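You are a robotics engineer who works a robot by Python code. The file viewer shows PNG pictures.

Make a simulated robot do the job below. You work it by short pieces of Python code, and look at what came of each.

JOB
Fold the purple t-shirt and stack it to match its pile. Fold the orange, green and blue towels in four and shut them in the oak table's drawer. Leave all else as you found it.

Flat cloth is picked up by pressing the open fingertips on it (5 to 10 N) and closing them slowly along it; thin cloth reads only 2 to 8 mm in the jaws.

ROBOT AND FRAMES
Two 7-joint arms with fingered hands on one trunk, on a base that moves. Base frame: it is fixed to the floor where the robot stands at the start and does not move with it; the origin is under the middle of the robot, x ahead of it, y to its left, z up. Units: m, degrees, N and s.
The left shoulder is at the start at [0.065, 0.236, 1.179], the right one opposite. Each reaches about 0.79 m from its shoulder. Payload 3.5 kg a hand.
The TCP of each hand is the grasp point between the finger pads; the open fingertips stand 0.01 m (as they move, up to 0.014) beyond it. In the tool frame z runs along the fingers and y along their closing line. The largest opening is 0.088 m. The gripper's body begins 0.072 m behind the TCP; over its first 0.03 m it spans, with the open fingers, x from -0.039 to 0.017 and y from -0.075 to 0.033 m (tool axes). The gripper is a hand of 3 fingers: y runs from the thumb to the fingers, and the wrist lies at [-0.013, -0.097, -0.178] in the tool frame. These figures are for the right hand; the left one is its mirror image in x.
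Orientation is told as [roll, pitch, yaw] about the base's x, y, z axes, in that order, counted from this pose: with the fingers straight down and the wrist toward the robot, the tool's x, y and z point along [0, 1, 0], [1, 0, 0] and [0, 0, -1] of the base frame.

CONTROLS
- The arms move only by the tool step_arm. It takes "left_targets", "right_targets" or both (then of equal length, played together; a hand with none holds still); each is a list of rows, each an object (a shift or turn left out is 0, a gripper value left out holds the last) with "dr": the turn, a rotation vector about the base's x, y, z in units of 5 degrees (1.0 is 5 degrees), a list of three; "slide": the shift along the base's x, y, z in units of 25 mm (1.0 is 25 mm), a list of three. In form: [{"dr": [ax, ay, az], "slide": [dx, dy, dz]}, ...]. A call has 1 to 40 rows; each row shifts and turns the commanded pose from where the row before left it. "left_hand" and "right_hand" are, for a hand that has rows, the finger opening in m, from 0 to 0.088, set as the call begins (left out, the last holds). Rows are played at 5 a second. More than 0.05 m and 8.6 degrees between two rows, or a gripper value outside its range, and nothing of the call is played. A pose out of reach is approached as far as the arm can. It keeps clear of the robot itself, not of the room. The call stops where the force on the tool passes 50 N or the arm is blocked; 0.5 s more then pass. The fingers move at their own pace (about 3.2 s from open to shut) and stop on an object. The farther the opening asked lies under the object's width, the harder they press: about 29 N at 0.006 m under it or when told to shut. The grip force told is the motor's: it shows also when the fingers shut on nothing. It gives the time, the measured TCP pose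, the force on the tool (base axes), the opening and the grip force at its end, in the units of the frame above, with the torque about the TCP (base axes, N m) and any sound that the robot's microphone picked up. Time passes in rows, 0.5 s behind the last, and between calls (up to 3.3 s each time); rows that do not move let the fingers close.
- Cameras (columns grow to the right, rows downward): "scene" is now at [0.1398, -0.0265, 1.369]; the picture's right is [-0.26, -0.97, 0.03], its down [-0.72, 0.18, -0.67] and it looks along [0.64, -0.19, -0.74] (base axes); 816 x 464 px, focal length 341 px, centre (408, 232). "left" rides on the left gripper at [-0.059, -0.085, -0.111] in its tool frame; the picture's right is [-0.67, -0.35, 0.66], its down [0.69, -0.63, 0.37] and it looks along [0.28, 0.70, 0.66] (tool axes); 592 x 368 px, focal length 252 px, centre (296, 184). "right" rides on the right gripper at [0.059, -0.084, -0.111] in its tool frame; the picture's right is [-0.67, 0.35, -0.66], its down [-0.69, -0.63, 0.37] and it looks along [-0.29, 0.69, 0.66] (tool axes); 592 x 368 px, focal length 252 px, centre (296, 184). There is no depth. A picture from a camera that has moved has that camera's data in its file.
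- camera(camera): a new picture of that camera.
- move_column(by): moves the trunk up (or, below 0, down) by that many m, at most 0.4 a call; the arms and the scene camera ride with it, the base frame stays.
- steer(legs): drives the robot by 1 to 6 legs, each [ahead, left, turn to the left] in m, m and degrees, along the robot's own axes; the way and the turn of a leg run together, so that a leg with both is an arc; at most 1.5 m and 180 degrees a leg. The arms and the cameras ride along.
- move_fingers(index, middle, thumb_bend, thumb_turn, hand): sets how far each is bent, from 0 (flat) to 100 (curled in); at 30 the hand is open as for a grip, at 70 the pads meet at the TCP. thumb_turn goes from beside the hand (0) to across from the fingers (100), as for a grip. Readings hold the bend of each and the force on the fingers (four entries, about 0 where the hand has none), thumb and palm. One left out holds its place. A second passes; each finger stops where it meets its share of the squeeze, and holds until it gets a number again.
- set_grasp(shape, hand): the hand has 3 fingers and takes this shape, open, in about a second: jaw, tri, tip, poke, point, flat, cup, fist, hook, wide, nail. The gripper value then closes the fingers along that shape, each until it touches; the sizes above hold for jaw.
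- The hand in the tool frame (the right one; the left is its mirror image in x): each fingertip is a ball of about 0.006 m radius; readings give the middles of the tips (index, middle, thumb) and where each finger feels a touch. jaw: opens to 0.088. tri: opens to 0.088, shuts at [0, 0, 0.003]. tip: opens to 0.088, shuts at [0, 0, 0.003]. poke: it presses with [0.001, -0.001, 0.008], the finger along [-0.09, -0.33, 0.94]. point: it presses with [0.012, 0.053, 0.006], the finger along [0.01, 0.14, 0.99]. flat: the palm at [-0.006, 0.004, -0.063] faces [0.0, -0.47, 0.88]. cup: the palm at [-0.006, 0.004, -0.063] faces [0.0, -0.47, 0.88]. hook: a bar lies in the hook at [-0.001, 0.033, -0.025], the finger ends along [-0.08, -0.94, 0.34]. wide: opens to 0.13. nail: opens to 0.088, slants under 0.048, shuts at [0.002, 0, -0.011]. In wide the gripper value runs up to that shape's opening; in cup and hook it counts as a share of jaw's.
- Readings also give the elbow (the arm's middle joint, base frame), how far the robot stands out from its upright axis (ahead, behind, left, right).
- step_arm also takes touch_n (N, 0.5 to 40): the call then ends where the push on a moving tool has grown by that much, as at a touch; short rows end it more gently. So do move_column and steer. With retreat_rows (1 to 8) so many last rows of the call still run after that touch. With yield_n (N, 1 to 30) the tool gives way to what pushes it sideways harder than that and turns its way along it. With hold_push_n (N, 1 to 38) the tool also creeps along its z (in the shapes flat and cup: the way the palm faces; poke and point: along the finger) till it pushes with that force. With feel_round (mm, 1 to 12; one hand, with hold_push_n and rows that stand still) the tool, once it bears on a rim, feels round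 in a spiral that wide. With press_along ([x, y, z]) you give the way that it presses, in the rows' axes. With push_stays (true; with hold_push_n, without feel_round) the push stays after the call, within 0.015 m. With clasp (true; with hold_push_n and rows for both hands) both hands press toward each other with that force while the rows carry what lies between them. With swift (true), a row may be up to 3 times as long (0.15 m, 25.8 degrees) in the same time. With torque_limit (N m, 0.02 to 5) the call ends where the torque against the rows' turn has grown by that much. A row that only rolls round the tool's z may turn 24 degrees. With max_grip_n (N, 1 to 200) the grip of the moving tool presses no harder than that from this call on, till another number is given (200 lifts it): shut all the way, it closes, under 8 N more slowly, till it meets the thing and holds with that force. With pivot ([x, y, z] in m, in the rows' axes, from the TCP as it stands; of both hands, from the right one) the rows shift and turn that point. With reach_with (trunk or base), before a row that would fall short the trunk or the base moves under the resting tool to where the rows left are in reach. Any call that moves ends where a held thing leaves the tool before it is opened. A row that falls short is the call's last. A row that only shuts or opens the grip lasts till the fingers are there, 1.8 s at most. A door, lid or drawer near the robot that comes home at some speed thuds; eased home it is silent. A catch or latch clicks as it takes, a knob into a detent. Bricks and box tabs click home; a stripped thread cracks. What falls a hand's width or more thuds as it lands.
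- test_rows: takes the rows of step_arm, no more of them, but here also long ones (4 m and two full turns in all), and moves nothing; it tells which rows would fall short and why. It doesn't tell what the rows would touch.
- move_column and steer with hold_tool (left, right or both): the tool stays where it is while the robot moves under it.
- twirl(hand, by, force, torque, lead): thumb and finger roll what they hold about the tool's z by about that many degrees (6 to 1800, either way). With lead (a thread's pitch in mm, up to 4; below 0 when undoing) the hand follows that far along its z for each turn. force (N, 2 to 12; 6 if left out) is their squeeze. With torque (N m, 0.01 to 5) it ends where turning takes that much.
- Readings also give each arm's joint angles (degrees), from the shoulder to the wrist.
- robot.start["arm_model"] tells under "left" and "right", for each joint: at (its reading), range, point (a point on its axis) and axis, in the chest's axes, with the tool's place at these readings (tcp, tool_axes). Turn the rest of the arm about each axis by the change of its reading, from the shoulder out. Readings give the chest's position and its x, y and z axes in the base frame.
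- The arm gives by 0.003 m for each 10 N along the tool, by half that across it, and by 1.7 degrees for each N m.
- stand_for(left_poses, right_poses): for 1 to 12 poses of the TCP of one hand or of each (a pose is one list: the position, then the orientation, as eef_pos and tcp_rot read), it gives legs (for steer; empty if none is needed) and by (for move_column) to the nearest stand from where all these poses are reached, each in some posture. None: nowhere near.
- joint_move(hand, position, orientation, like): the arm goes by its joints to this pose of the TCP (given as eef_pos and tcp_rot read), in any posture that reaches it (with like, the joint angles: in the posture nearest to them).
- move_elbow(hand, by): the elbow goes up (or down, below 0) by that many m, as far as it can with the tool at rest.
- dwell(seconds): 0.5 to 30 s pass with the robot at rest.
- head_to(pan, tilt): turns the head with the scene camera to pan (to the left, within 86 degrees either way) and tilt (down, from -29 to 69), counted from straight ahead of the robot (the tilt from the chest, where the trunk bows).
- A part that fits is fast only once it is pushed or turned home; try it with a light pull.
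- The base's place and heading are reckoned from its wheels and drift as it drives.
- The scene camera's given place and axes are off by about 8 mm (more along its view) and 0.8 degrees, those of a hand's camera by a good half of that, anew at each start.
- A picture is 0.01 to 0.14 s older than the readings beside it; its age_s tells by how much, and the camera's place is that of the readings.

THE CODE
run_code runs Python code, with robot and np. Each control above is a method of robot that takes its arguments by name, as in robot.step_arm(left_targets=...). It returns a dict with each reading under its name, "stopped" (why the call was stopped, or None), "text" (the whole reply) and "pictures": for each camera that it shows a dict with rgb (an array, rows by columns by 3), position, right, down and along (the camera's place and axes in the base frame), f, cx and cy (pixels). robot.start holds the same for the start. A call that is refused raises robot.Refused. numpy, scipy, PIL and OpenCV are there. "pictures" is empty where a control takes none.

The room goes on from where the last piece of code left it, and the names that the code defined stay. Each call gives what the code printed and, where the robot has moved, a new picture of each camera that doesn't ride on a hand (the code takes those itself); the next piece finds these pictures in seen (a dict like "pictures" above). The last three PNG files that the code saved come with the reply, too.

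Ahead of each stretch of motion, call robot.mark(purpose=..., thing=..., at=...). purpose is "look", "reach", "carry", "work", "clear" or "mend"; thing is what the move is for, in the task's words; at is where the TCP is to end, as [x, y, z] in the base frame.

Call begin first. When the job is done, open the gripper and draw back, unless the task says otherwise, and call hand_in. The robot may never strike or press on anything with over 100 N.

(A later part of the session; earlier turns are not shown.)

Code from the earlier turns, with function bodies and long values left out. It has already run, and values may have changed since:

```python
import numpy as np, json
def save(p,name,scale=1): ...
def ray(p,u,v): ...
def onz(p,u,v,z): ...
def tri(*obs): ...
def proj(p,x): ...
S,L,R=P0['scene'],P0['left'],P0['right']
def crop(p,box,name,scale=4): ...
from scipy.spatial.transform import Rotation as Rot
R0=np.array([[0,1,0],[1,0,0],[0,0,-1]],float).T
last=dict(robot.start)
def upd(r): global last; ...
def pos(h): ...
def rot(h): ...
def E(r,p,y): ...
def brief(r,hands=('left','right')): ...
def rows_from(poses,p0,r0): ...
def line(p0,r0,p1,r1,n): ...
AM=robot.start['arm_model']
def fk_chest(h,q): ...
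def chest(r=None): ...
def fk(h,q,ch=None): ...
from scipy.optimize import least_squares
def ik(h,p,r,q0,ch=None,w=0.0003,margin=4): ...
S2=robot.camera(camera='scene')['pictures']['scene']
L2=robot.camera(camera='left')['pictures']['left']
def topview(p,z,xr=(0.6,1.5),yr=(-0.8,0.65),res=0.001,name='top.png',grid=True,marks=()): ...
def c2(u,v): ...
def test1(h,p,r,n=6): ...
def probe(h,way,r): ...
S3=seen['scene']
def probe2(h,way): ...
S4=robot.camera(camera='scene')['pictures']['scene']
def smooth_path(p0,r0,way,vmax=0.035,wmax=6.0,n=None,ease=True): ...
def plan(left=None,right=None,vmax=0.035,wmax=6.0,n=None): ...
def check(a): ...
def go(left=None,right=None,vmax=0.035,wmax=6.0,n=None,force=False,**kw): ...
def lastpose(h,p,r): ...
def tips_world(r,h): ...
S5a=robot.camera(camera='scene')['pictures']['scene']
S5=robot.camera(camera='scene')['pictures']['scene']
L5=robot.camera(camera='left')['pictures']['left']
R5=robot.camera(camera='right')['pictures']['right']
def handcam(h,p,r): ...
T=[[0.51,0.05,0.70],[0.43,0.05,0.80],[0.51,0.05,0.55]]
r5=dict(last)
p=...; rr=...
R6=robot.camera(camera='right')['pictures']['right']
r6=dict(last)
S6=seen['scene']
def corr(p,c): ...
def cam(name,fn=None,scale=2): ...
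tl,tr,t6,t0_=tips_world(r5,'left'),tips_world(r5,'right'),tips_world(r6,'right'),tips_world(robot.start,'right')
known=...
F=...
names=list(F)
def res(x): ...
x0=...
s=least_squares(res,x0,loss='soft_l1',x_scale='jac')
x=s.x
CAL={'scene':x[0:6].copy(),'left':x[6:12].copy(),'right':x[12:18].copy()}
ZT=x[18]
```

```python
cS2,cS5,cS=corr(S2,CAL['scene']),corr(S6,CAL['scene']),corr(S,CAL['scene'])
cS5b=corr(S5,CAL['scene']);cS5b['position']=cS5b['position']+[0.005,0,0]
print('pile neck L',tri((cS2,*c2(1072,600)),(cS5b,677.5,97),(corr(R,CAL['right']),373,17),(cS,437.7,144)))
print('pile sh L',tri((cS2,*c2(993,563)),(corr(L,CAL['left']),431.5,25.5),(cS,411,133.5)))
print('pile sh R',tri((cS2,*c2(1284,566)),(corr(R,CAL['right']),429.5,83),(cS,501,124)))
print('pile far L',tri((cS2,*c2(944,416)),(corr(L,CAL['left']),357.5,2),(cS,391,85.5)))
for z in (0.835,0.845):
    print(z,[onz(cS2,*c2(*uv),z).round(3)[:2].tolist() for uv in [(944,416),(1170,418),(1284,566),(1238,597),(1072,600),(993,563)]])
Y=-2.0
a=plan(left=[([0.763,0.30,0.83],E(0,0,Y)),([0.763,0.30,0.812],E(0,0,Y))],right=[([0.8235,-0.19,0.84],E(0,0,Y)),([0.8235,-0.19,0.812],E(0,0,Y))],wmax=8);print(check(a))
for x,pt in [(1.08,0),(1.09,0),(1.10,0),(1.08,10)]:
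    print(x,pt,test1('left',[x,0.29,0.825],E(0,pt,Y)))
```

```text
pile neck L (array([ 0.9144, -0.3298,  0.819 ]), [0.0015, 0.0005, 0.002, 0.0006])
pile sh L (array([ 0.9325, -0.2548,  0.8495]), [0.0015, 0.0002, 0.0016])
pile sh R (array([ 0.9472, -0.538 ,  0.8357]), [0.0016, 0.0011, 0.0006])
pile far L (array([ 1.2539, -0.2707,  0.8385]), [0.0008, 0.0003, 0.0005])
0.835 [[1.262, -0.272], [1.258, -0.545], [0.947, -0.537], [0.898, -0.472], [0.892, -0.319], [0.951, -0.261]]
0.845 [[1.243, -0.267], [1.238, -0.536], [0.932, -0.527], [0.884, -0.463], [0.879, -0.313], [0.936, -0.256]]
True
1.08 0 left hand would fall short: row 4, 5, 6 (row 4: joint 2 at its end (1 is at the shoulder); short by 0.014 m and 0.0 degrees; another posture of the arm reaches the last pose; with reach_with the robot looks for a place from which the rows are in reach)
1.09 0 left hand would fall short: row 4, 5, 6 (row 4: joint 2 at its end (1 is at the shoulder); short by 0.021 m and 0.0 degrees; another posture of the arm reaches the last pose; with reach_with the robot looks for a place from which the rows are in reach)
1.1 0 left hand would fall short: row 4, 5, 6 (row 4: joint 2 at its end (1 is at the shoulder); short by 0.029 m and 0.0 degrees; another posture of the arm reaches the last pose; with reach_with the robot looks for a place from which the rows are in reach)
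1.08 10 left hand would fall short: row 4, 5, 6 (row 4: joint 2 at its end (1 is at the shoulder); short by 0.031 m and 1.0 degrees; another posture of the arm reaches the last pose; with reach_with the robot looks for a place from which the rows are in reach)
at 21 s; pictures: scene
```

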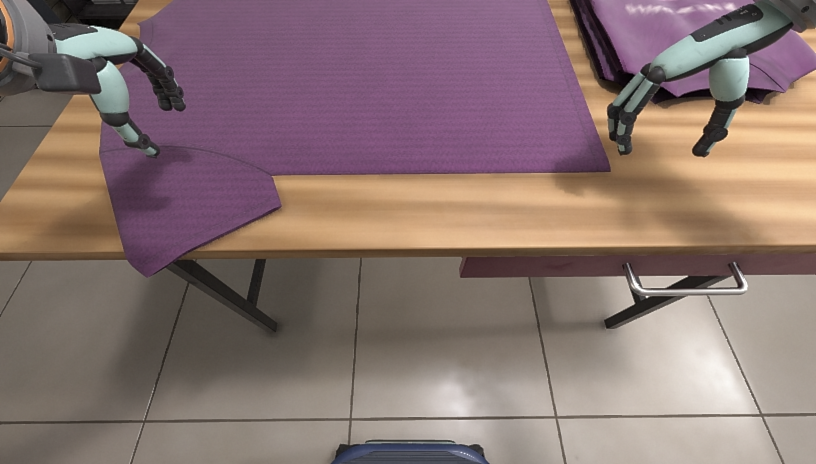

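```python
def jac_ik(h,p,r,q0,ch=None,iters=60,fix=None):
    lo,hi=np.array(AM[h]['range']).T;q=np.array(q0,float);Rt=r.as_matrix()@R0
    for it in range(iters):
        pp,Rm,pts,axs=fk(h,q,ch)
        e=np.r_[np.array(p)-pp,0.2*Rot.from_matrix(Rt@Rm.T).as_rotvec()]
        if np.linalg.norm(e)<3e-4: return q,True
        J=np.vstack([np.cross(axs,pp-pts).T,0.2*axs.T])
        if fix is not None: J[:,fix]=0
        dq=np.degrees(J.T@np.linalg.solve(J@J.T+1e-4*np.eye(6),e))
        m=np.abs(dq).max()
        if m>20: dq*=20/m
        q=np.clip(q+dq,lo,hi)
    return q,False
def family(h,p,r,ch=None,j3s=range(-120,121,20),sg=(-1,1)):
    out=[]
    for s in sg:
      for j3 in j3s:
        for q0 in ([40-0.7*j3,60,j3,90,80*-s,70*s,60*-s],[60,30,j3,70,-80*-s,70*s,-60*-s]):
            q,ok=jac_ik(h,p,r,q0,ch,fix=2,iters=40)
            if ok and q[1]<107 and not any(np.abs(q-o[0]).max()<8 for o in out): out.append((q,fk(h,q,ch)[2][3]))
    return out
for h,p in (('left',[0.775,0.30,0.84]),('left',[1.08,0.30,0.83]),('right',[0.8235,-0.19,0.84]),('right',[1.0,-0.19,0.83])):
    print(h,p)
    for q,e in family(h,p,E(0,0,Y)): print('  ',q.round(0),e.round(2))
```

```text
left [0.775, 0.3, 0.84]
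   [ 146.  102. -120.  141.   86.  -73.   96.] [0.53 0.55 1.08]
   [ 128.  103. -100.  141.   89.  -76.   95.] [0.53 0.56 1.07]
   [110. 103. -80. 141.  91. -79.  95.] [0.53 0.56 1.05]
   [ 92. 102. -60. 141.  93. -82.  96.] [0.54 0.56 1.04]
   [ 75.  99. -40. 140.  95. -87.  96.] [0.54 0.57 1.02]
   [  75.   99.  -40.  140. -136.   87. -135.] [0.54 0.57 1.02]
   [ 59.  92. -20. 139.  98. -98.  97.] [0.55 0.57 0.98]
   [  50.   65.    0.  138.  109. -136.  105.] [0.58 0.53 0.85]
   [ 146.  102. -120.  141. -134.   73. -125.] [0.53 0.55 1.08]
   [ 128.  103. -100.  141. -134.   76. -127.] [0.53 0.56 1.07]
   [ 110.  103.  -80.  141. -134.   79. -129.] [0.53 0.56 1.05]
   [  92.  102.  -60.  141. -134.   82. -132.] [0.54 0.56 1.04]
   [  59.   91.  -20.  139. -142.   98. -143.] [0.55 0.57 0.98]
left [1.08, 0.3, 0.83]
   [ 126.   53. -120.   53.  126.  -48.   36.] [0.71 0.38 1.06]
   [ 126.   53. -120.   53.  -79.   48. -169.] [0.71 0.38 1.06]
   [ 118.   56. -100.   53.  112.  -57.   42.] [0.71 0.4  1.03]
   [ 118.   56. -100.   53.  -98.   57. -168.] [0.71 0.4  1.03]
   [109.  56. -80.  53. 100. -66.  45.] [0.71 0.41 1.  ]
   [ 109.   56.  -80.   53. -116.   66. -171.] [0.71 0.41 1.  ]
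   [101.  53. -60.  53.  90. -75.  46.] [0.71 0.41 0.97]
   [ 95.  48. -40.  52.  79. -84.  45.] [0.72 0.39 0.94]
   [ 90.  41. -20.  52.  66. -93.  41.] [0.72 0.37 0.91]
   [ 89.  32.   0.  52.  51. -99.  36.] [0.72 0.34 0.89]
   [  90.   22.   20.   52.   34. -102.   27.] [0.72 0.3  0.88]
   [  95.   14.   40.   52.   14. -100.   16.] [0.73 0.26 0.89]
   [101.   8.  60.  53.  -6. -94.   5.] [0.73 0.23 0.91]
   [109.   5.  80.  53. -25. -86.  -6.] [0.73 0.21 0.95]
   [118.   5. 100.  53. -45. -76. -15.] [0.72 0.2  0.98]
   [126.   8. 120.  53. -65. -65. -21.] [0.72 0.2  1.02]
   [ 90.  22.  20.  52. 151. 102. 144.] [0.72 0.3  0.88]
   [ 95.  14.  40.  52. 133. 100. 135.] [0.73 0.26 0.89]
   [101.   8.  60.  53. 118.  94. 128.] [0.73 0.23 0.91]
   [109.   5.  80.  53. 105.  86. 124.] [0.73 0.21 0.95]
   [118.   5. 100.  53.  93.  76. 123.] [0.72 0.2  0.98]
   [126.   8. 120.  53.  80.  65. 123.] [0.72 0.2  1.02]
right [0.8235, -0.19, 0.84]
   [ 144.   85. -120.  126.   86.  -64.   94.] [ 0.55 -0.41  1.11]
   [ 127.   88. -100.  126.   88.  -73.   94.] [ 0.56 -0.42  1.08]
   [111.  88. -80. 126.  90. -80.  94.] [ 0.56 -0.43  1.05]
   [ 94.  85. -60. 126.  92. -89.  94.] [ 0.56 -0.44  1.01]
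   [  94.   85.  -60.  126. -140.   89. -138.] [ 0.56 -0.44  1.01]
   [  79.   79.  -40.  125.   94. -101.   95.] [ 0.57 -0.44  0.96]
   [  79.   79.  -40.  125. -148.  101. -148.] [ 0.57 -0.44  0.96]
   [  66.   64.  -20.  124.   97. -122.   97.] [ 0.59 -0.41  0.89]
   [  79.  -18.   40.  125.   39. -164.   37.] [ 0.62 -0.05  0.8 ]
   [ 143.   85. -120.  126. -129.   64. -120.] [ 0.55 -0.41  1.11]
   [ 127.   87. -100.  126. -132.   73. -126.] [ 0.56 -0.42  1.08]
   [ 111.   87.  -80.  126. -136.   80. -132.] [ 0.56 -0.43  1.05]
right [1.0, -0.19, 0.83]
   [ 133.   59. -120.   78.  106.  -48.   62.] [ 0.65 -0.32  1.09]
   [ 133.   59. -120.   78.  -99.   48. -143.] [ 0.65 -0.32  1.09]
   [ 121.   62. -100.   78.   98.  -59.   65.] [ 0.66 -0.34  1.06]
   [ 121.   62. -100.   78. -114.   59. -147.] [ 0.66 -0.34  1.06]
   [110.  62. -80.  78.  93. -71.  66.] [ 0.66 -0.35  1.01]
   [ 110.   62.  -80.   78. -126.   71. -153.] [ 0.66 -0.35  1.01]
   [ 98.  59. -60.  78.  87. -82.  66.] [ 0.66 -0.35  0.97]
   [  98.   59.  -60.   78. -140.   82. -161.] [ 0.66 -0.35  0.97]
   [ 88.  52. -40.  77.  81. -95.  65.] [ 0.67 -0.34  0.92]
   [  82.   41.  -20.   77.   72. -107.   61.] [ 0.67 -0.3   0.87]
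   [  79.   27.    0.   77.   58. -118.   53.] [ 0.68 -0.25  0.84]
   [  82.   12.   20.   77.   38. -121.   39.] [ 0.68 -0.18  0.83]
   [  88.   -1.   40.   77.   16. -116.   21.] [ 0.68 -0.12  0.84]
   [  98.   -9.   60.   78.   -5. -106.    5.] [ 0.68 -0.07  0.88]
   [110. -13.  80.  78. -22. -95.  -9.] [ 0.68 -0.04  0.92]
   [121. -13. 100.  78. -39. -82. -20.] [ 0.68 -0.03  0.97]
   [133.  -9. 120.  78. -55. -69. -30.] [ 0.67 -0.03  1.03]
   [ 79.  27.   0.  77. 158. 118. 154.] [ 0.68 -0.25  0.84]
   [ 82.  12.  20.  77. 135. 121. 136.] [ 0.68 -0.18  0.83]
   [ 88.  -1.  40.  77. 119. 116. 124.] [ 0.68 -0.12  0.84]
   [ 98.  -9.  60.  78. 108. 106. 118.] [ 0.68 -0.07  0.88]
   [110. -13.  80.  78. 100.  95. 114.] [ 0.68 -0.04  0.92]
   [121. -13. 100.  78.  94.  82. 112.] [ 0.68 -0.03  0.97]
   [133.  -9. 120.  78.  87.  69. 112.] [ 0.67 -0.03  1.03]
at 21 s; pictures: none, as the robot has not moved
```

```python
tg={'left':[0.785,0.30,0.865],'right':[0.8235,-0.19,0.865]}
QS={}
for h in tg:
    q,ok=jac_ik(h,tg[h],E(0,0,Y),[100,95,-65,135,92,-82,95],fix=2);QS[h]=q;print(h,q.round(0),ok)
    q0=np.array(last[h+'_joint angles'])
    for s in np.linspace(0,1,7):
        p,Rm,pts,_=fk(h,q0+(q-q0)*s);print('  ',p.round(3),pts[3].round(2),pts[5].round(2))
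```

```text
left [101. 101. -65. 138.  98. -84.  93.] True
   [0.812 0.286 0.891] [0.53 0.52 1.11] [0.72 0.3  1.07]
   [0.809 0.331 0.9  ] [0.51 0.54 1.11] [0.7  0.33 1.07]
   [0.804 0.359 0.899] [0.49 0.55 1.09] [0.7  0.36 1.07]
   [0.799 0.367 0.89 ] [0.48 0.56 1.07] [0.69 0.37 1.06]
   [0.795 0.354 0.878] [0.49 0.57 1.06] [0.69 0.36 1.05]
   [0.791 0.329 0.869] [0.51 0.57 1.05] [0.69 0.34 1.05]
   [0.785 0.3   0.865] [0.54 0.56 1.05] [0.69 0.32 1.04]
right [102.  87. -65. 125.  97. -89.  93.] True
   [ 0.768 -0.208  0.883] [ 0.56 -0.41  1.05] [ 0.82 -0.28  1.06]
   [ 0.763 -0.284  0.91 ] [ 0.51 -0.42  1.09] [ 0.78 -0.31  1.11]
   [ 0.749 -0.351  0.919] [ 0.46 -0.44  1.09] [ 0.74 -0.35  1.12]
   [ 0.747 -0.379  0.898] [ 0.44 -0.46  1.06] [ 0.71 -0.38  1.1 ]
   [ 0.77  -0.353  0.867] [ 0.46 -0.47  1.02] [ 0.72 -0.36  1.06]
   [ 0.803 -0.279  0.853] [ 0.51 -0.46  1.01] [ 0.73 -0.29  1.04]
   [ 0.823 -0.19   0.865] [ 0.56 -0.43  1.03] [ 0.73 -0.2   1.04]
at 21 s; pictures: none, as the robot has not moved
```

```python
robot.mark(purpose='reach',thing='purple t-shirt (near hem corner)',at=tg['right'])
r=upd(robot.joint_move(hand='right',position=tg['right'],orientation=[0,0,Y],like=QS['right'].tolist()));brief(r,['right'])
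robot.mark(purpose='reach',thing='purple t-shirt (near sleeve)',at=tg['left'])
r=upd(robot.joint_move(hand='left',position=tg['left'],orientation=[0,0,Y],like=QS['left'].tolist()));brief(r)
a=plan(left=[([0.763,0.30,0.815],E(0,0,Y)),([0.80,0.30,0.90],E(0,0,Y)),([0.93,0.30,0.94],E(0,0,Y)),([1.08,0.295,0.825],E(0,0,Y))],right=[([0.8235,-0.19,0.815],E(0,0,Y)),([0.90,-0.19,0.87],E(0,10,Y)),([0.98,-0.2,0.82],E(0,25,Y))]);print(check(a))
Lc=cam('left','l.png');Rc=cam('right','r.png')
```

```text
t=25.0 stopped=None base=[0.2713, 0.0622, -2.5] chest=[0.3624, 0.0558, 0.9684]
  right p=[0.8232, -0.1895, 0.8643] r=[-0.1, 0.2, -2.0] F=[-0.1, -0.3, 0.6] w=0.0485 gf=0.2 q=[101.6, 86.2, -63.2, 125.3, 97.6, -90.8, 94.0] elb=[0.561, -0.436, 1.029]
t=28.2 stopped=None base=[0.2713, 0.0622, -2.5] chest=[0.3621, 0.0558, 0.969]
  left p=[0.7851, 0.2996, 0.8654] r=[-0.1, 0.1, -2.1] F=[-0.9, 0.9, -0.9] w=0.0496 gf=0.0 q=[101.8, 102.4, -64.8, 137.9, 98.8, -83.6, 92.2] elb=[0.531, 0.56, 1.0521]
  right p=[0.8233, -0.1899, 0.8645] r=[-0.1, 0.2, -2.0] F=[-1.0, 0.0, -0.4] w=0.0485 gf=0.0 q=[101.4, 86.2, -63.1, 125.2, 97.5, -90.6, 93.8] elb=[0.56, -0.436, 1.029]
True
at 28 s; pictures: scene, l.png, r.png
```

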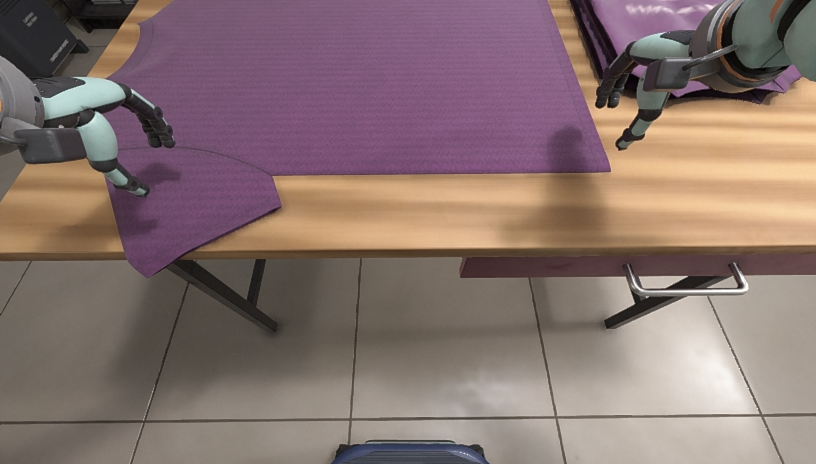

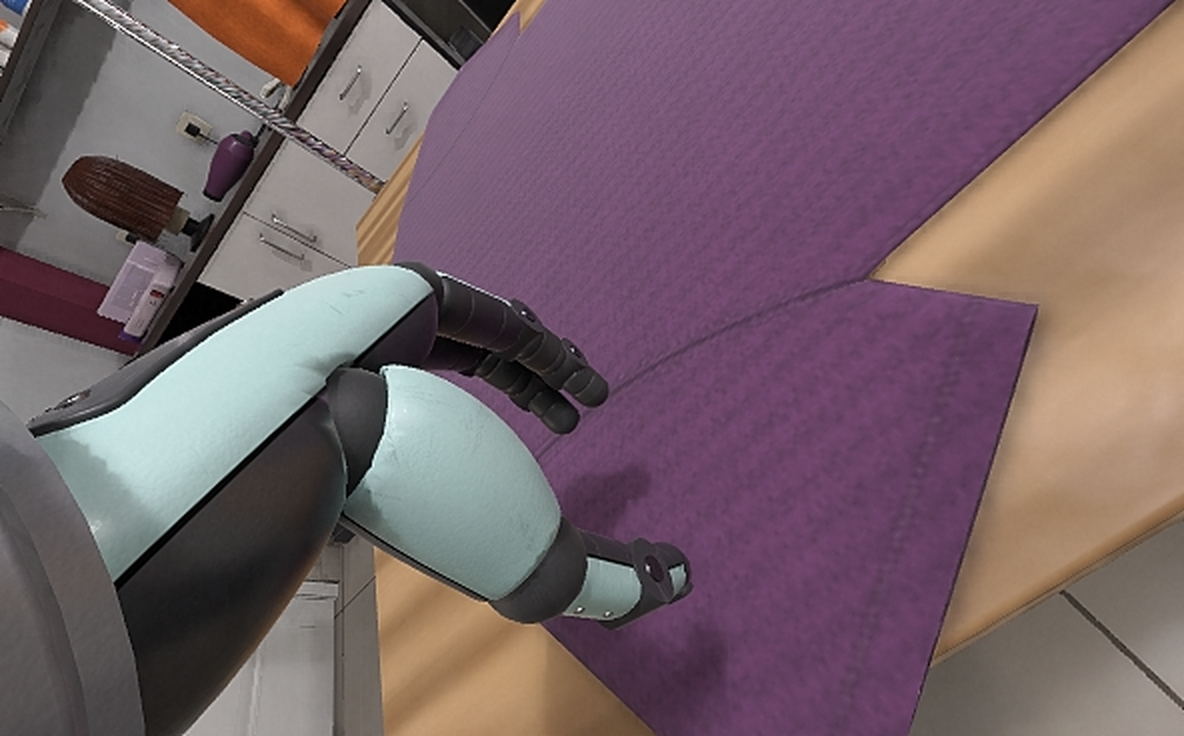

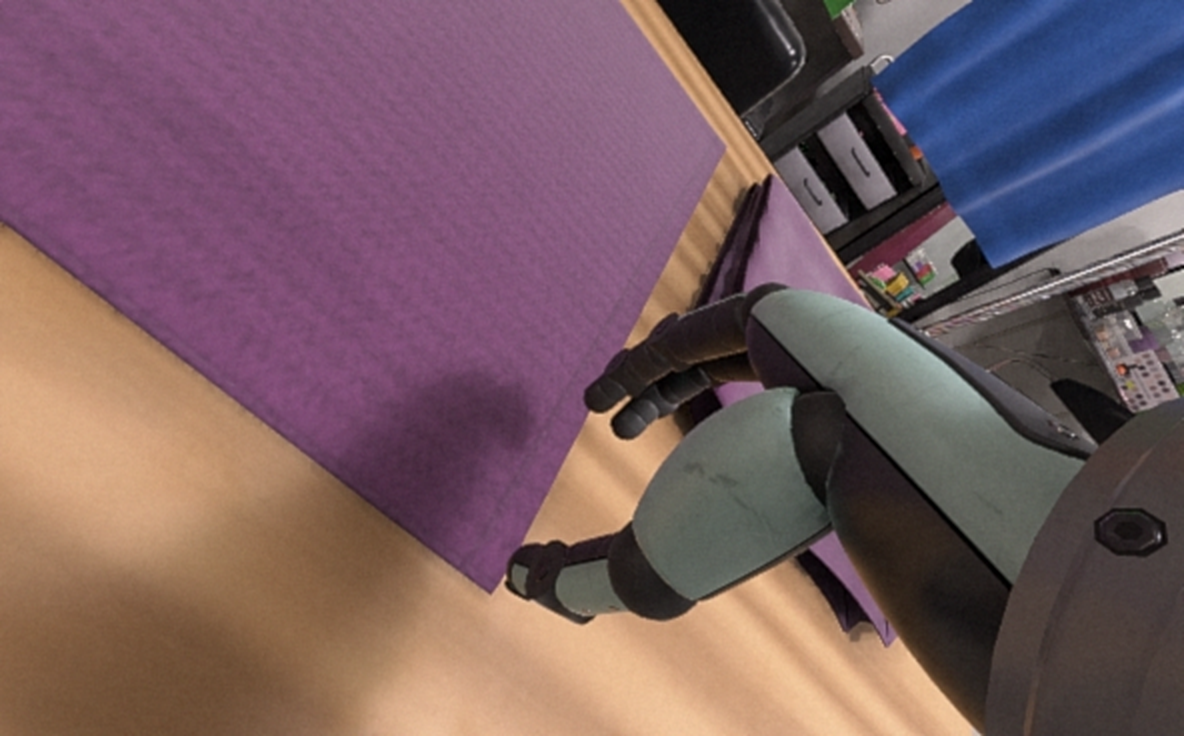

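```python
print(onz(Rc,246,297,0.804),onz(Lc,436,139,0.804),onz(Lc,466,332,0.802))
robot.mark(purpose='reach',thing='purple t-shirt (near side)',at=[0.83,-0.19,0.812])
r=go(left=[([0.765,0.30,0.820],E(0,0,Y))],right=[([0.830,-0.189,0.820],E(0,0,Y))],vmax=0.02,right_hand=0.04)
Z=lambda n:[{'slide':[0,0,0]} for _ in range(n)]
r=upd(robot.step_arm(left_targets=Z(5),right_targets=Z(5),hold_push_n=7));brief(r)
print(r['text'])
Lc=cam('left','l.png');Rc=cam('right','r.png')
```

```text
[ 0.80028387 -0.20938556  0.804     ] [0.81111838 0.20390247 0.804     ] [0.71554948 0.27540779 0.802     ]
t=29.4 stopped=None base=[0.2713, 0.0622, -2.5] chest=[0.3619, 0.0559, 0.969]
  left p=[0.7644, 0.3008, 0.8193] r=[-0.1, 0.0, -2.1] F=[-2.4, 0.6, 3.0] w=0.0496 gf=0.0 q=[94.7, 104.0, -67.4, 144.1, 86.9, -78.2, 97.2] elb=[0.523, 0.564, 1.045]
  right p=[0.8303, -0.189, 0.8195] r=[0.0, -0.2, -2.0] F=[-0.2, -0.7, 1.2] w=0.04 gf=0.1 q=[95.2, 84.1, -64.7, 125.5, 87.9, -85.9, 94.8] elb=[0.567, -0.436, 1.008]
t=30.9 stopped=None base=[0.2713, 0.0622, -2.5] chest=[0.3619, 0.0559, 0.969]
  left p=[0.7643, 0.3002, 0.815] r=[-0.1, 0.1, -2.1] F=[-3.0, -1.0, 1.1] w=0.0496 gf=0.1 q=[94.1, 103.6, -67.7, 144.2, 85.8, -78.0, 97.7] elb=[0.525, 0.564, 1.044]
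  right p=[0.8302, -0.1891, 0.8137] r=[-0.1, -0.2, -2.0] F=[-0.2, 0.1, 1.2] w=0.04 gf=0.0 q=[94.4, 83.9, -64.9, 125.6, 86.7, -85.4, 95.1] elb=[0.567, -0.436, 1.006]
time_s: 30.9
left_eef_pos: [0.7643, 0.3002, 0.815]
left_tcp_rot: [-0.1, 0.1, -2.1]
left_ft_force: [-3.0, -1.0, 1.1]
left_mean force: [-3.11, -0.73, 1.99]
left_wrist_torque: [0.34, -0.24, 0.16]
left_grip_width: 0.0496
left_finger_force: 0.1
left_shape: jaw
left_bend: [48.0, 48.0, 48.0, 100.0]
left_finger forces: [0.0, 0.0, 0.0, 0.0, 0.0, 0.1]
left_fingertips: [[-0.0047, 0.03, 0.0031], [0.0092, 0.0306, 0.0026], [0.0001, -0.031, 0.0037]]
left_joint angles: [94.1, 103.6, -67.7, 144.2, 85.8, -78.0, 97.7]
left_elbow: [0.525, 0.564, 1.044]
right_eef_pos: [0.8302, -0.1891, 0.8137]
right_tcp_rot: [-0.1, -0.2, -2.0]
right_ft_force: [-0.2, 0.1, 1.2]
right_mean force: [-0.21, -0.27, 1.34]
right_wrist_torque: [0.11, 0.05, 0.14]
right_grip_width: 0.04
right_finger_force: 0.0
right_shape: jaw
right_bend: [52.0, 52.0, 51.0, 100.0]
right_finger forces: [0.0, 0.1, 0.1, 0.0, 0.0, 0.0]
right_fingertips: [[0.0046, 0.0261, 0.0027], [-0.009, 0.0259, 0.0032], [-0.0007, -0.026, 0.0016]]
right_joint angles: [94.4, 83.9, -64.9, 125.6, 86.7, -85.4, 95.1]
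right_elbow: [0.567, -0.436, 1.006]
left joints allow a turn about the tool's z of: [120.0, -40.0]
right joints allow a turn about the tool's z of: [60.0, -120.0]
trunk travel left (down, up): [-0.067, 0.388]
robot x, y, heading: [0.2713, 0.0622, -2.5]
stands out: [0.62, 0.24, 0.59, 0.55]
chest position: [0.3619, 0.0559, 0.969]
chest axes: [[0.9214, -0.0438, -0.3862], [0.0474, 0.9989, -0.0001], [0.3857, -0.0182, 0.9224]]
head pan, tilt: [-0.1, 38.0]
at 31 s; pictures: scene, l.png, r.png
```

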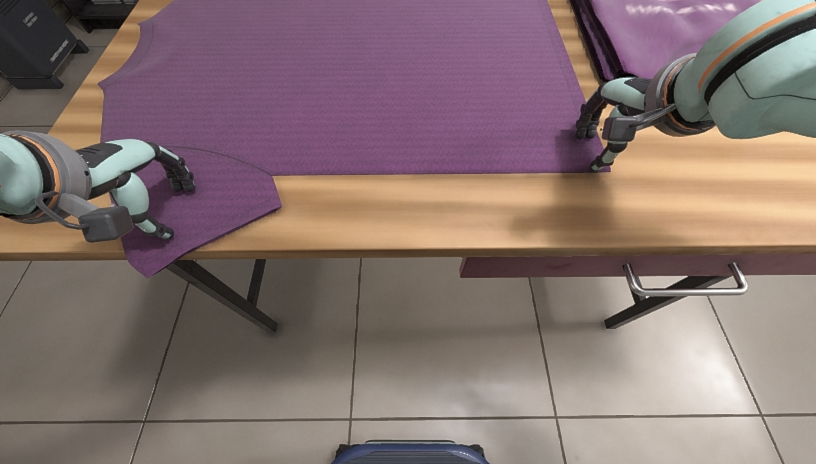

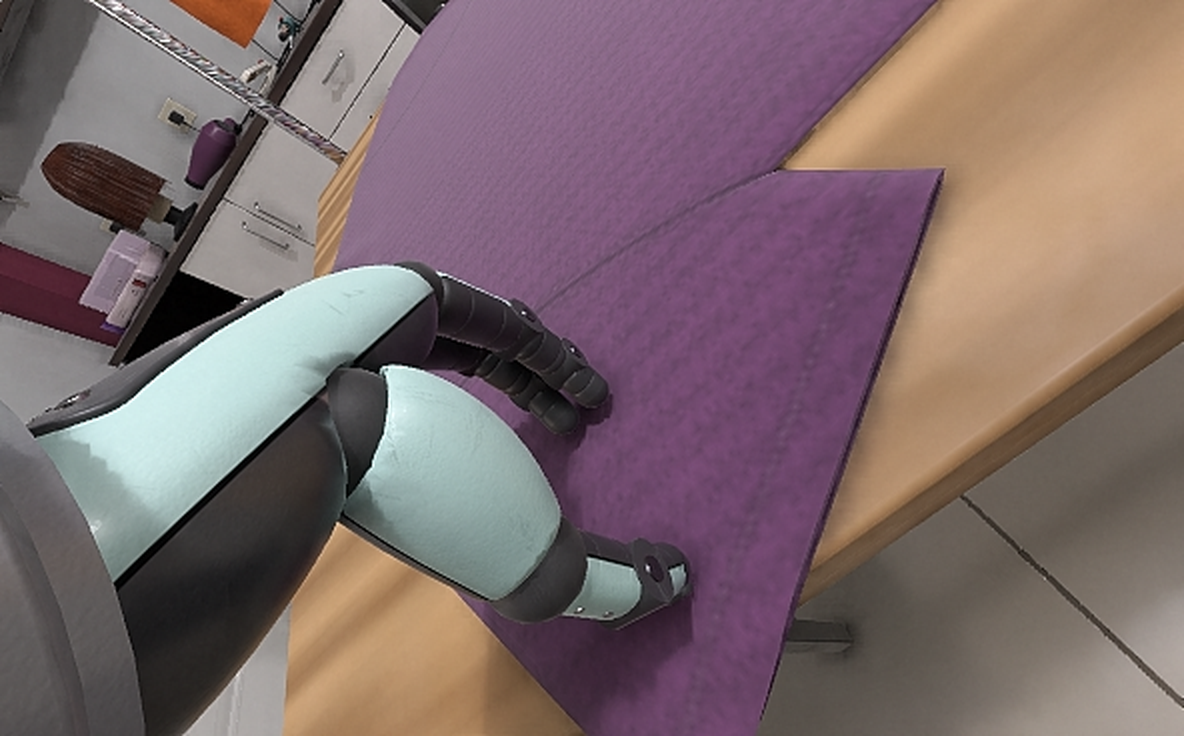

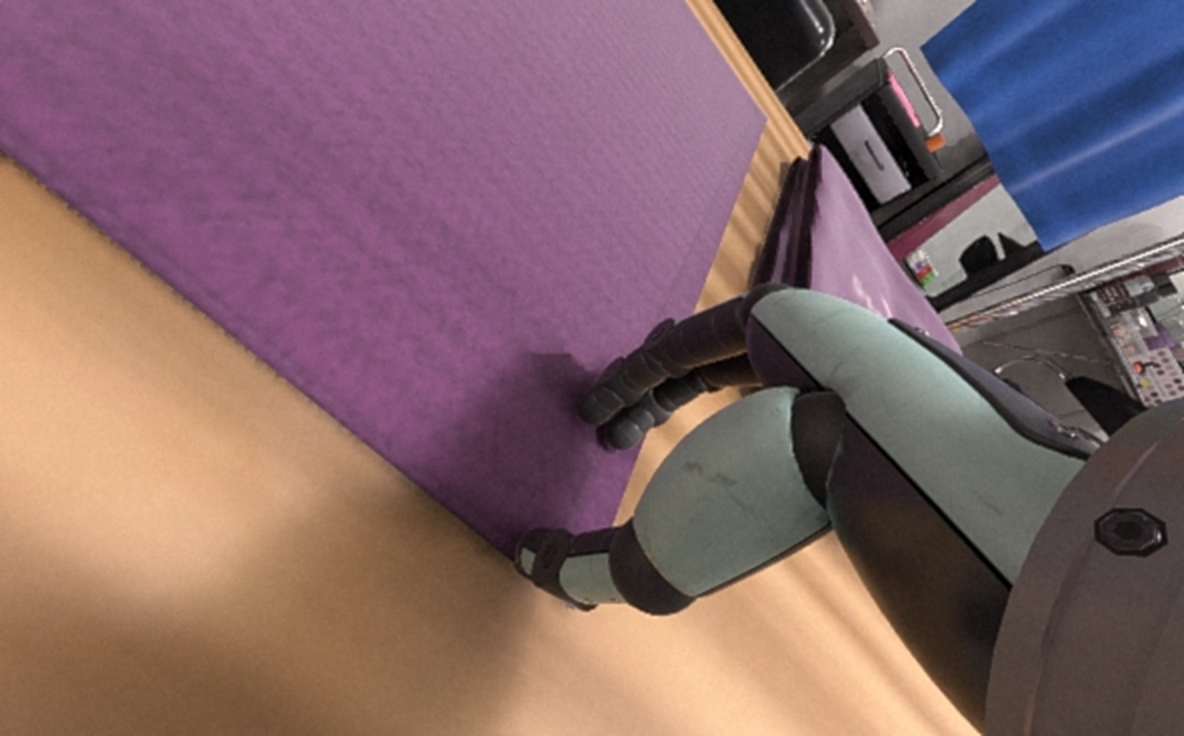

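```python
def ff(r):
    for h in ('left','right'): print('  ',h,'mean',r.get(h+'_mean force'),'fingers',r[h+'_finger forces'],'tips',r[h+'_fingertips'])
r=upd(robot.step_arm(left_targets=Z(8),right_targets=Z(8),hold_push_n=7));brief(r);ff(r)
```

```text
t=32.6 stopped=None base=[0.2713, 0.0622, -2.5] chest=[0.3604, 0.0557, 0.9693]
  left p=[0.7643, 0.3004, 0.8107] r=[-0.1, -0.2, -2.1] F=[-2.2, 0.9, 6.7] w=0.0496 gf=0.0 q=[93.1, 103.2, -68.1, 144.2, 84.1, -77.5, 98.2] elb=[0.527, 0.564, 1.042]
  right p=[0.83, -0.189, 0.811] r=[0.0, -0.5, -2.0] F=[0.4, -0.4, 7.7] w=0.0403 gf=0.1 q=[93.9, 83.6, -65.0, 125.6, 85.6, -85.1, 95.3] elb=[0.568, -0.436, 1.004]
   left mean [-1.53, 0.24, 3.41] fingers [0.1, 0.0, 0.0, 0.0, 0.0, 0.0] tips [[-0.0055, 0.0305, 0.0031], [0.0092, 0.0306, 0.0026], [-0.0011, -0.0321, 0.0021]]
   right mean [0.1, -0.33, 4.94] fingers [0.0, 0.0, 0.1, 0.0, 0.1, 0.0] tips [[0.0046, 0.0261, 0.0027], [-0.009, 0.0259, 0.0032], [-0.0007, -0.026, 0.0016]]
at 33 s; pictures: scene
```

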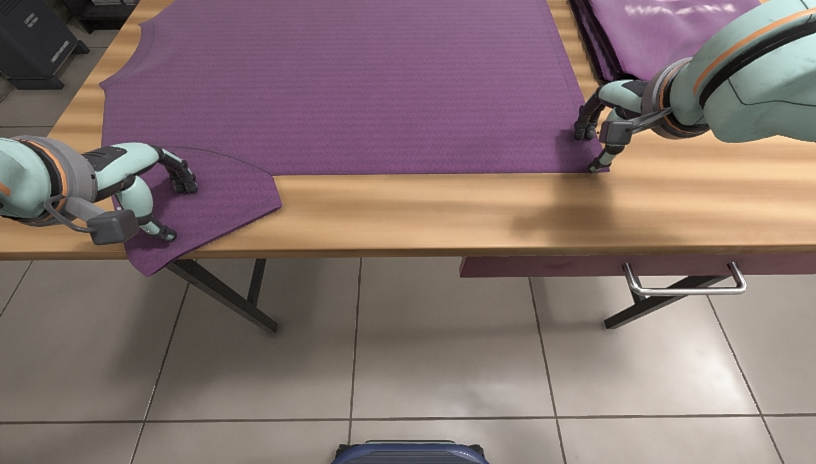

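```python
def shift_rows(d,n,tot): return [{'slide':(np.array(d)/0.025/n).tolist()} for _ in range(n)]+Z(tot-n)
robot.mark(purpose='work',thing='purple t-shirt (pinch the near side)',at=[0.848,-0.189,0.811])
r=upd(robot.step_arm(left_targets=shift_rows([0.022,-0.001,0],9,12),right_targets=shift_rows([0.018,-0.001,0],7,12),left_hand=0,right_hand=0,hold_push_n=7));brief(r);ff(r)
Lc=cam('left','l.png');Rc=cam('right','r.png')
```

```text
t=35.7 stopped=None base=[0.2713, 0.0622, -2.5] chest=[0.3603, 0.0558, 0.9692]
  left p=[0.7853, 0.299, 0.8113] r=[-0.2, 0.0, -2.1] F=[-2.4, -1.7, 6.1] w=0.0 gf=29.4 q=[93.3, 100.1, -67.8, 139.5, 85.0, -77.8, 95.9] elb=[0.541, 0.56, 1.036]
  right p=[0.8482, -0.1899, 0.8117] r=[-0.1, -0.2, -2.0] F=[-0.4, -1.5, 6.3] w=0.0 gf=28.6 q=[94.2, 81.4, -64.9, 121.0, 86.1, -84.6, 92.4] elb=[0.577, -0.43, 1.0]
   left mean [-1.96, -1.43, 7.15] fingers [0.0, 0.1, 0.1, 0.0, 0.0, 0.0] tips [[-0.0057, 0.0022, 0.0029], [0.0091, 0.0025, 0.0032], [0.001, -0.0089, 0.0033]]
   right mean [-0.6, -1.05, 6.22] fingers [0.0, 0.0, 0.0, 0.1, 0.1, 0.0] tips [[0.0048, 0.0006, 0.0034], [-0.0101, 0.0023, 0.0041], [-0.0007, -0.0092, 0.0027]]
at 36 s; pictures: scene, l.png, r.png
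```

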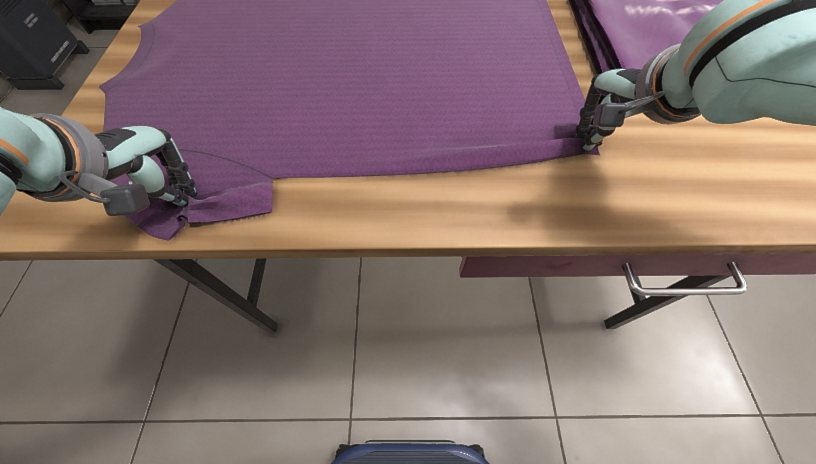

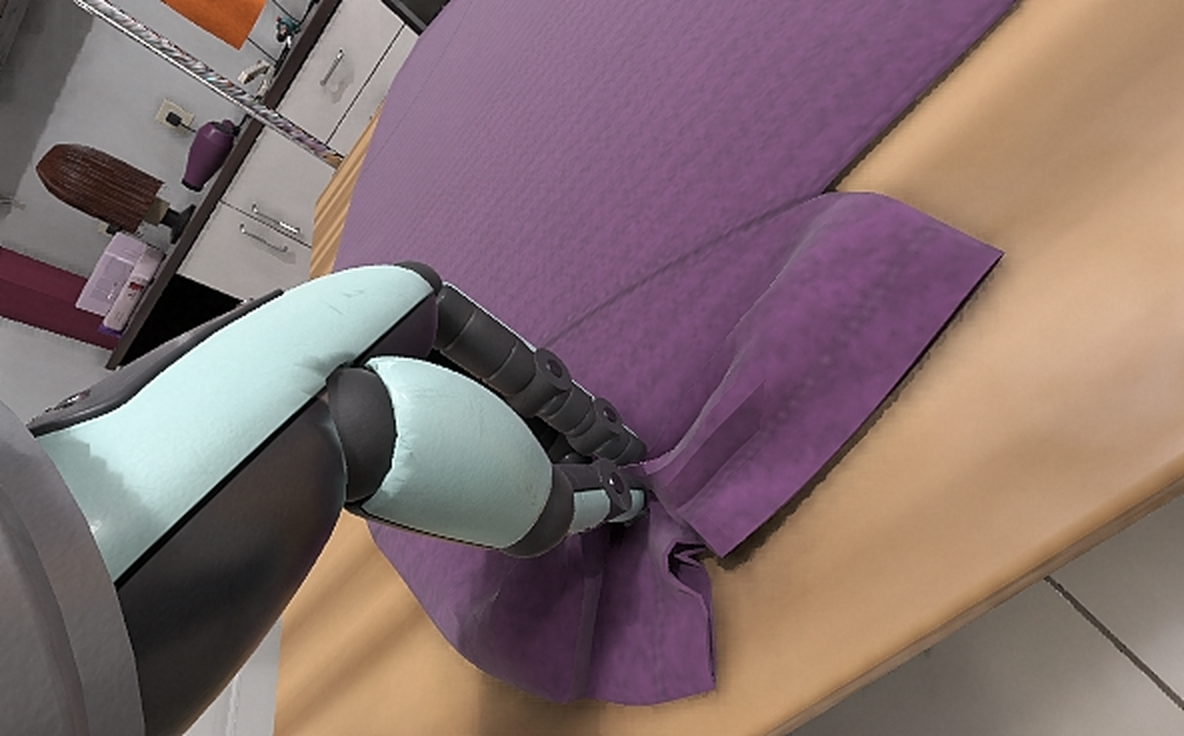

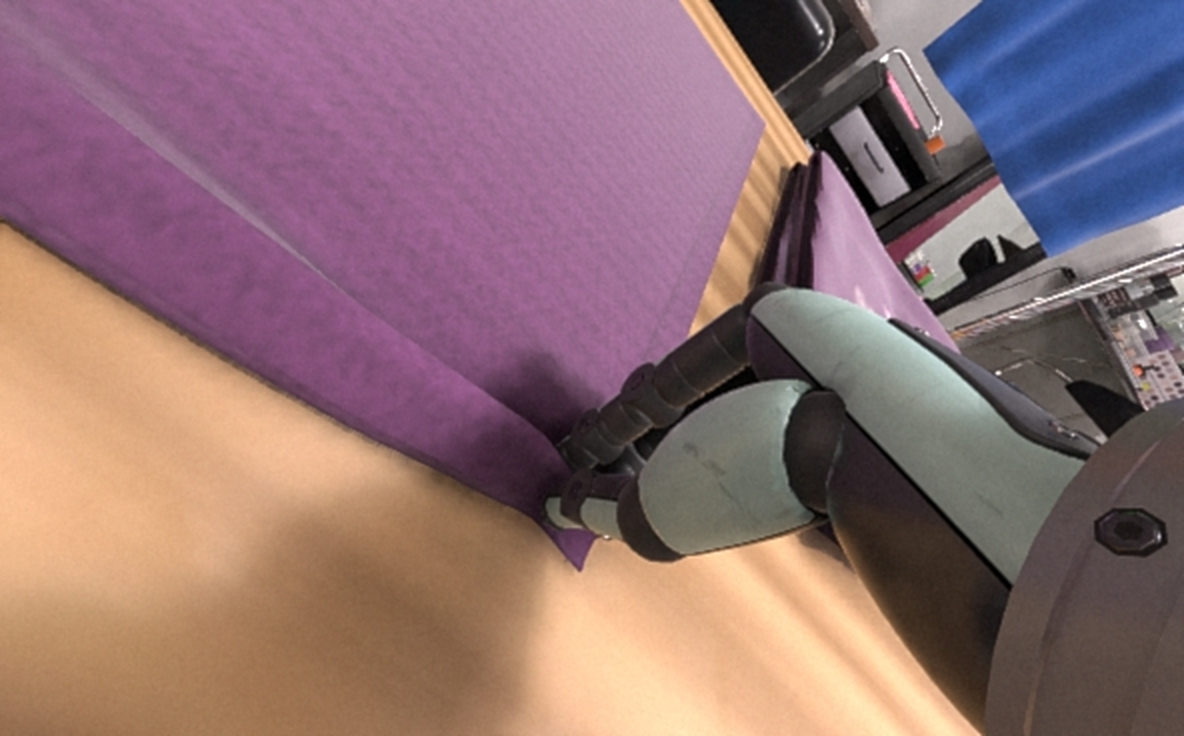

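```python
robot.mark(purpose='work',thing='purple t-shirt (fold the near side in)',at=[0.972,-0.198,0.822])
r=go(left=[([0.815,0.299,0.862],E(0,0,Y)),([0.915,0.299,0.94],E(0,0,Y))],right=[([0.865,-0.192,0.84],E(0,0,Y)),([0.915,-0.197,0.885],E(0,5,Y))],vmax=0.018)
ff(r)
Lc=cam('left','l.png');Rc=cam('right','r.png')
```

```text
t=39.7 stopped=None base=[0.2713, 0.0622, -2.5] chest=[0.363, 0.0558, 0.9689]
  left p=[0.9157, 0.2994, 0.9381] r=[0.3, -0.1, -1.7] F=[-2.2, -0.9, -0.6] w=0.0 gf=29.1 q=[108.5, 83.2, -61.6, 103.4, 106.7, -94.3, 77.2] elb=[0.618, 0.512, 1.045]
  right p=[0.9153, -0.1965, 0.8823] r=[0.4, 4.8, -1.9] F=[-1.8, 0.3, 0.3] w=0.0 gf=29.2 q=[104.8, 73.0, -63.0, 97.7, 103.3, -93.2, 78.0] elb=[0.616, -0.396, 1.019]
   left mean None fingers [0.0, 0.0, 0.2, 0.0, 0.1, 0.0] tips [[-0.0057, 0.0022, 0.0029], [0.0091, 0.0025, 0.0032], [0.001, -0.0089, 0.0033]]
   right mean None fingers [0.0, 0.0, 0.0, 0.1, 0.0, 0.1] tips [[0.0056, 0.0002, 0.0029], [-0.0093, 0.0018, 0.0031], [-0.0014, -0.0108, 0.0043]]
at 40 s; pictures: scene, l.png, r.png
```

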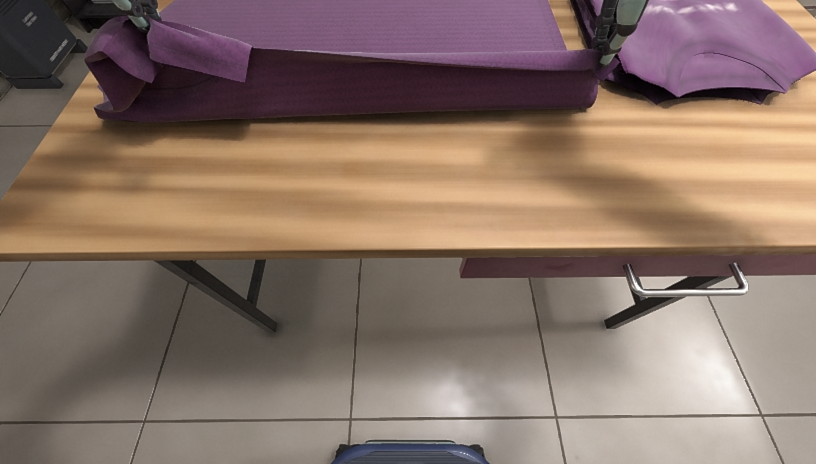

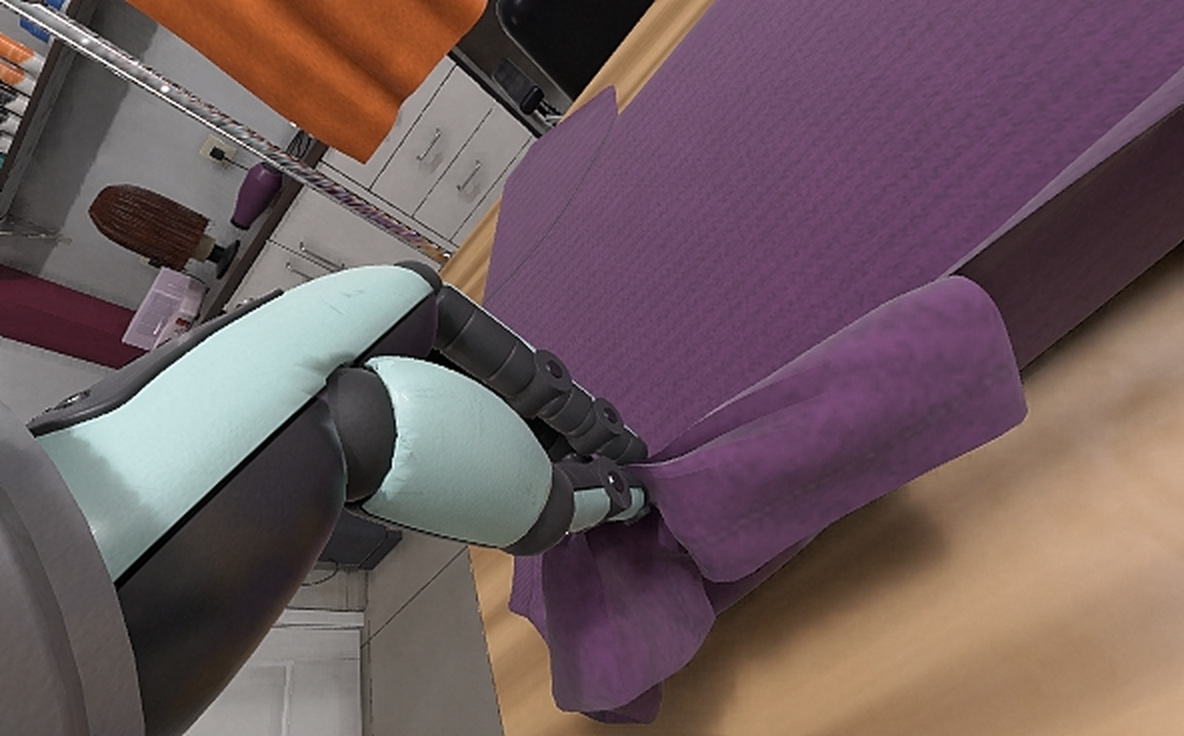

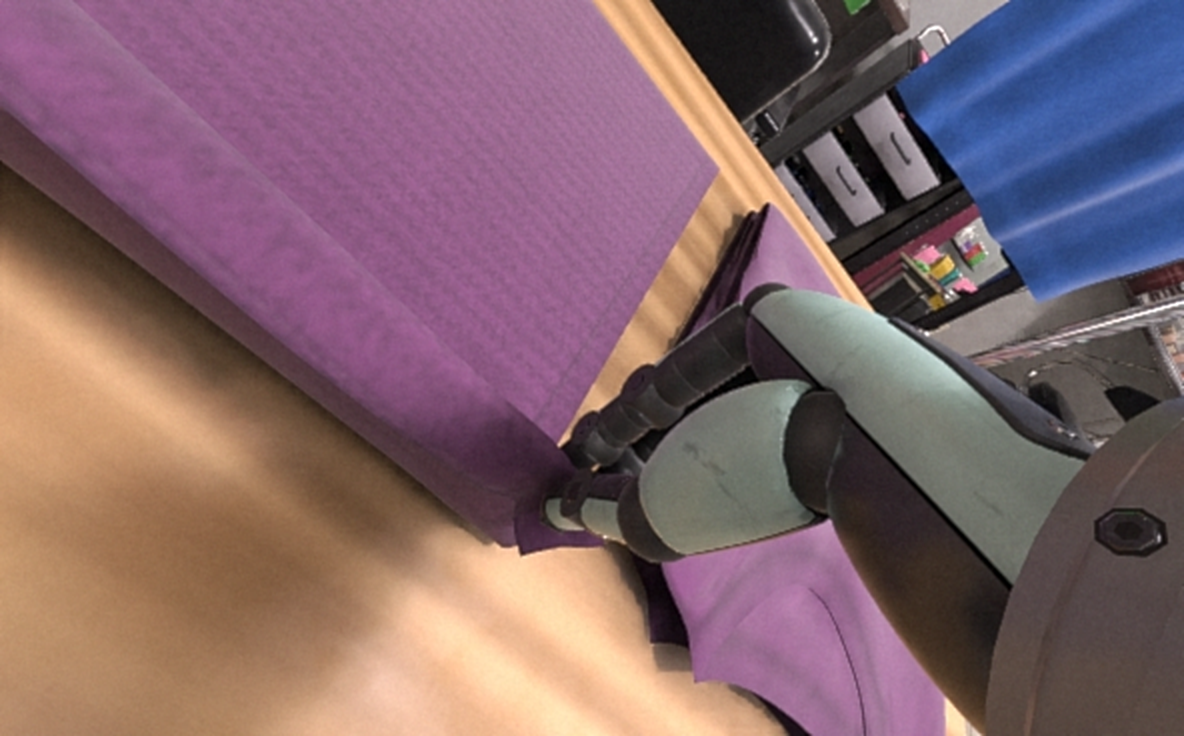

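```python
Sc=cam('scene')
print([onz(Sc,u,v,0.805).round(3) for u,v in [(588,110),(400,116),(240,121),(105,122)]])
r=go(left=[([1.01,0.297,0.905],E(0,0,Y)),([1.068,0.295,0.826],E(0,0,Y))],right=[([0.96,-0.198,0.868],E(0,15,Y)),([0.978,-0.198,0.823],E(0,25,Y))],vmax=0.018)
r=upd(robot.head_to(pan=0,tilt=26))
Sc=cam('scene');topview(Sc,0.805,xr=(0.7,1.5),yr=(-0.4,0.6))
Lc=cam('left','l.png');Rc=cam('right','r.png')
```

```text
[array([ 0.907, -0.213,  0.805]), array([0.908, 0.045, 0.805]), array([0.909, 0.261, 0.805]), array([0.916, 0.443, 0.805])]
t=43.5 stopped=None base=[0.2713, 0.0622, -2.5] chest=[0.3637, 0.0558, 0.9684]
  left p=[1.0682, 0.2947, 0.8262] r=[0.2, 0.1, -2.2] F=[-0.5, -0.3, 0.3] w=0.0 gf=29.5 q=[101.4, 57.2, -63.4, 60.7, 91.1, -74.8, 50.4] elb=[0.703, 0.421, 0.978]
  right p=[0.9785, -0.1981, 0.8229] r=[-0.2, 25.0, -1.9] F=[-1.2, 0.0, 2.6] w=0.0 gf=29.0 q=[107.4, 49.4, -66.1, 52.2, 115.9, -105.0, 58.5] elb=[0.688, -0.298, 0.992]
at 45 s; pictures: scene, top.png, l.png, r.png
```

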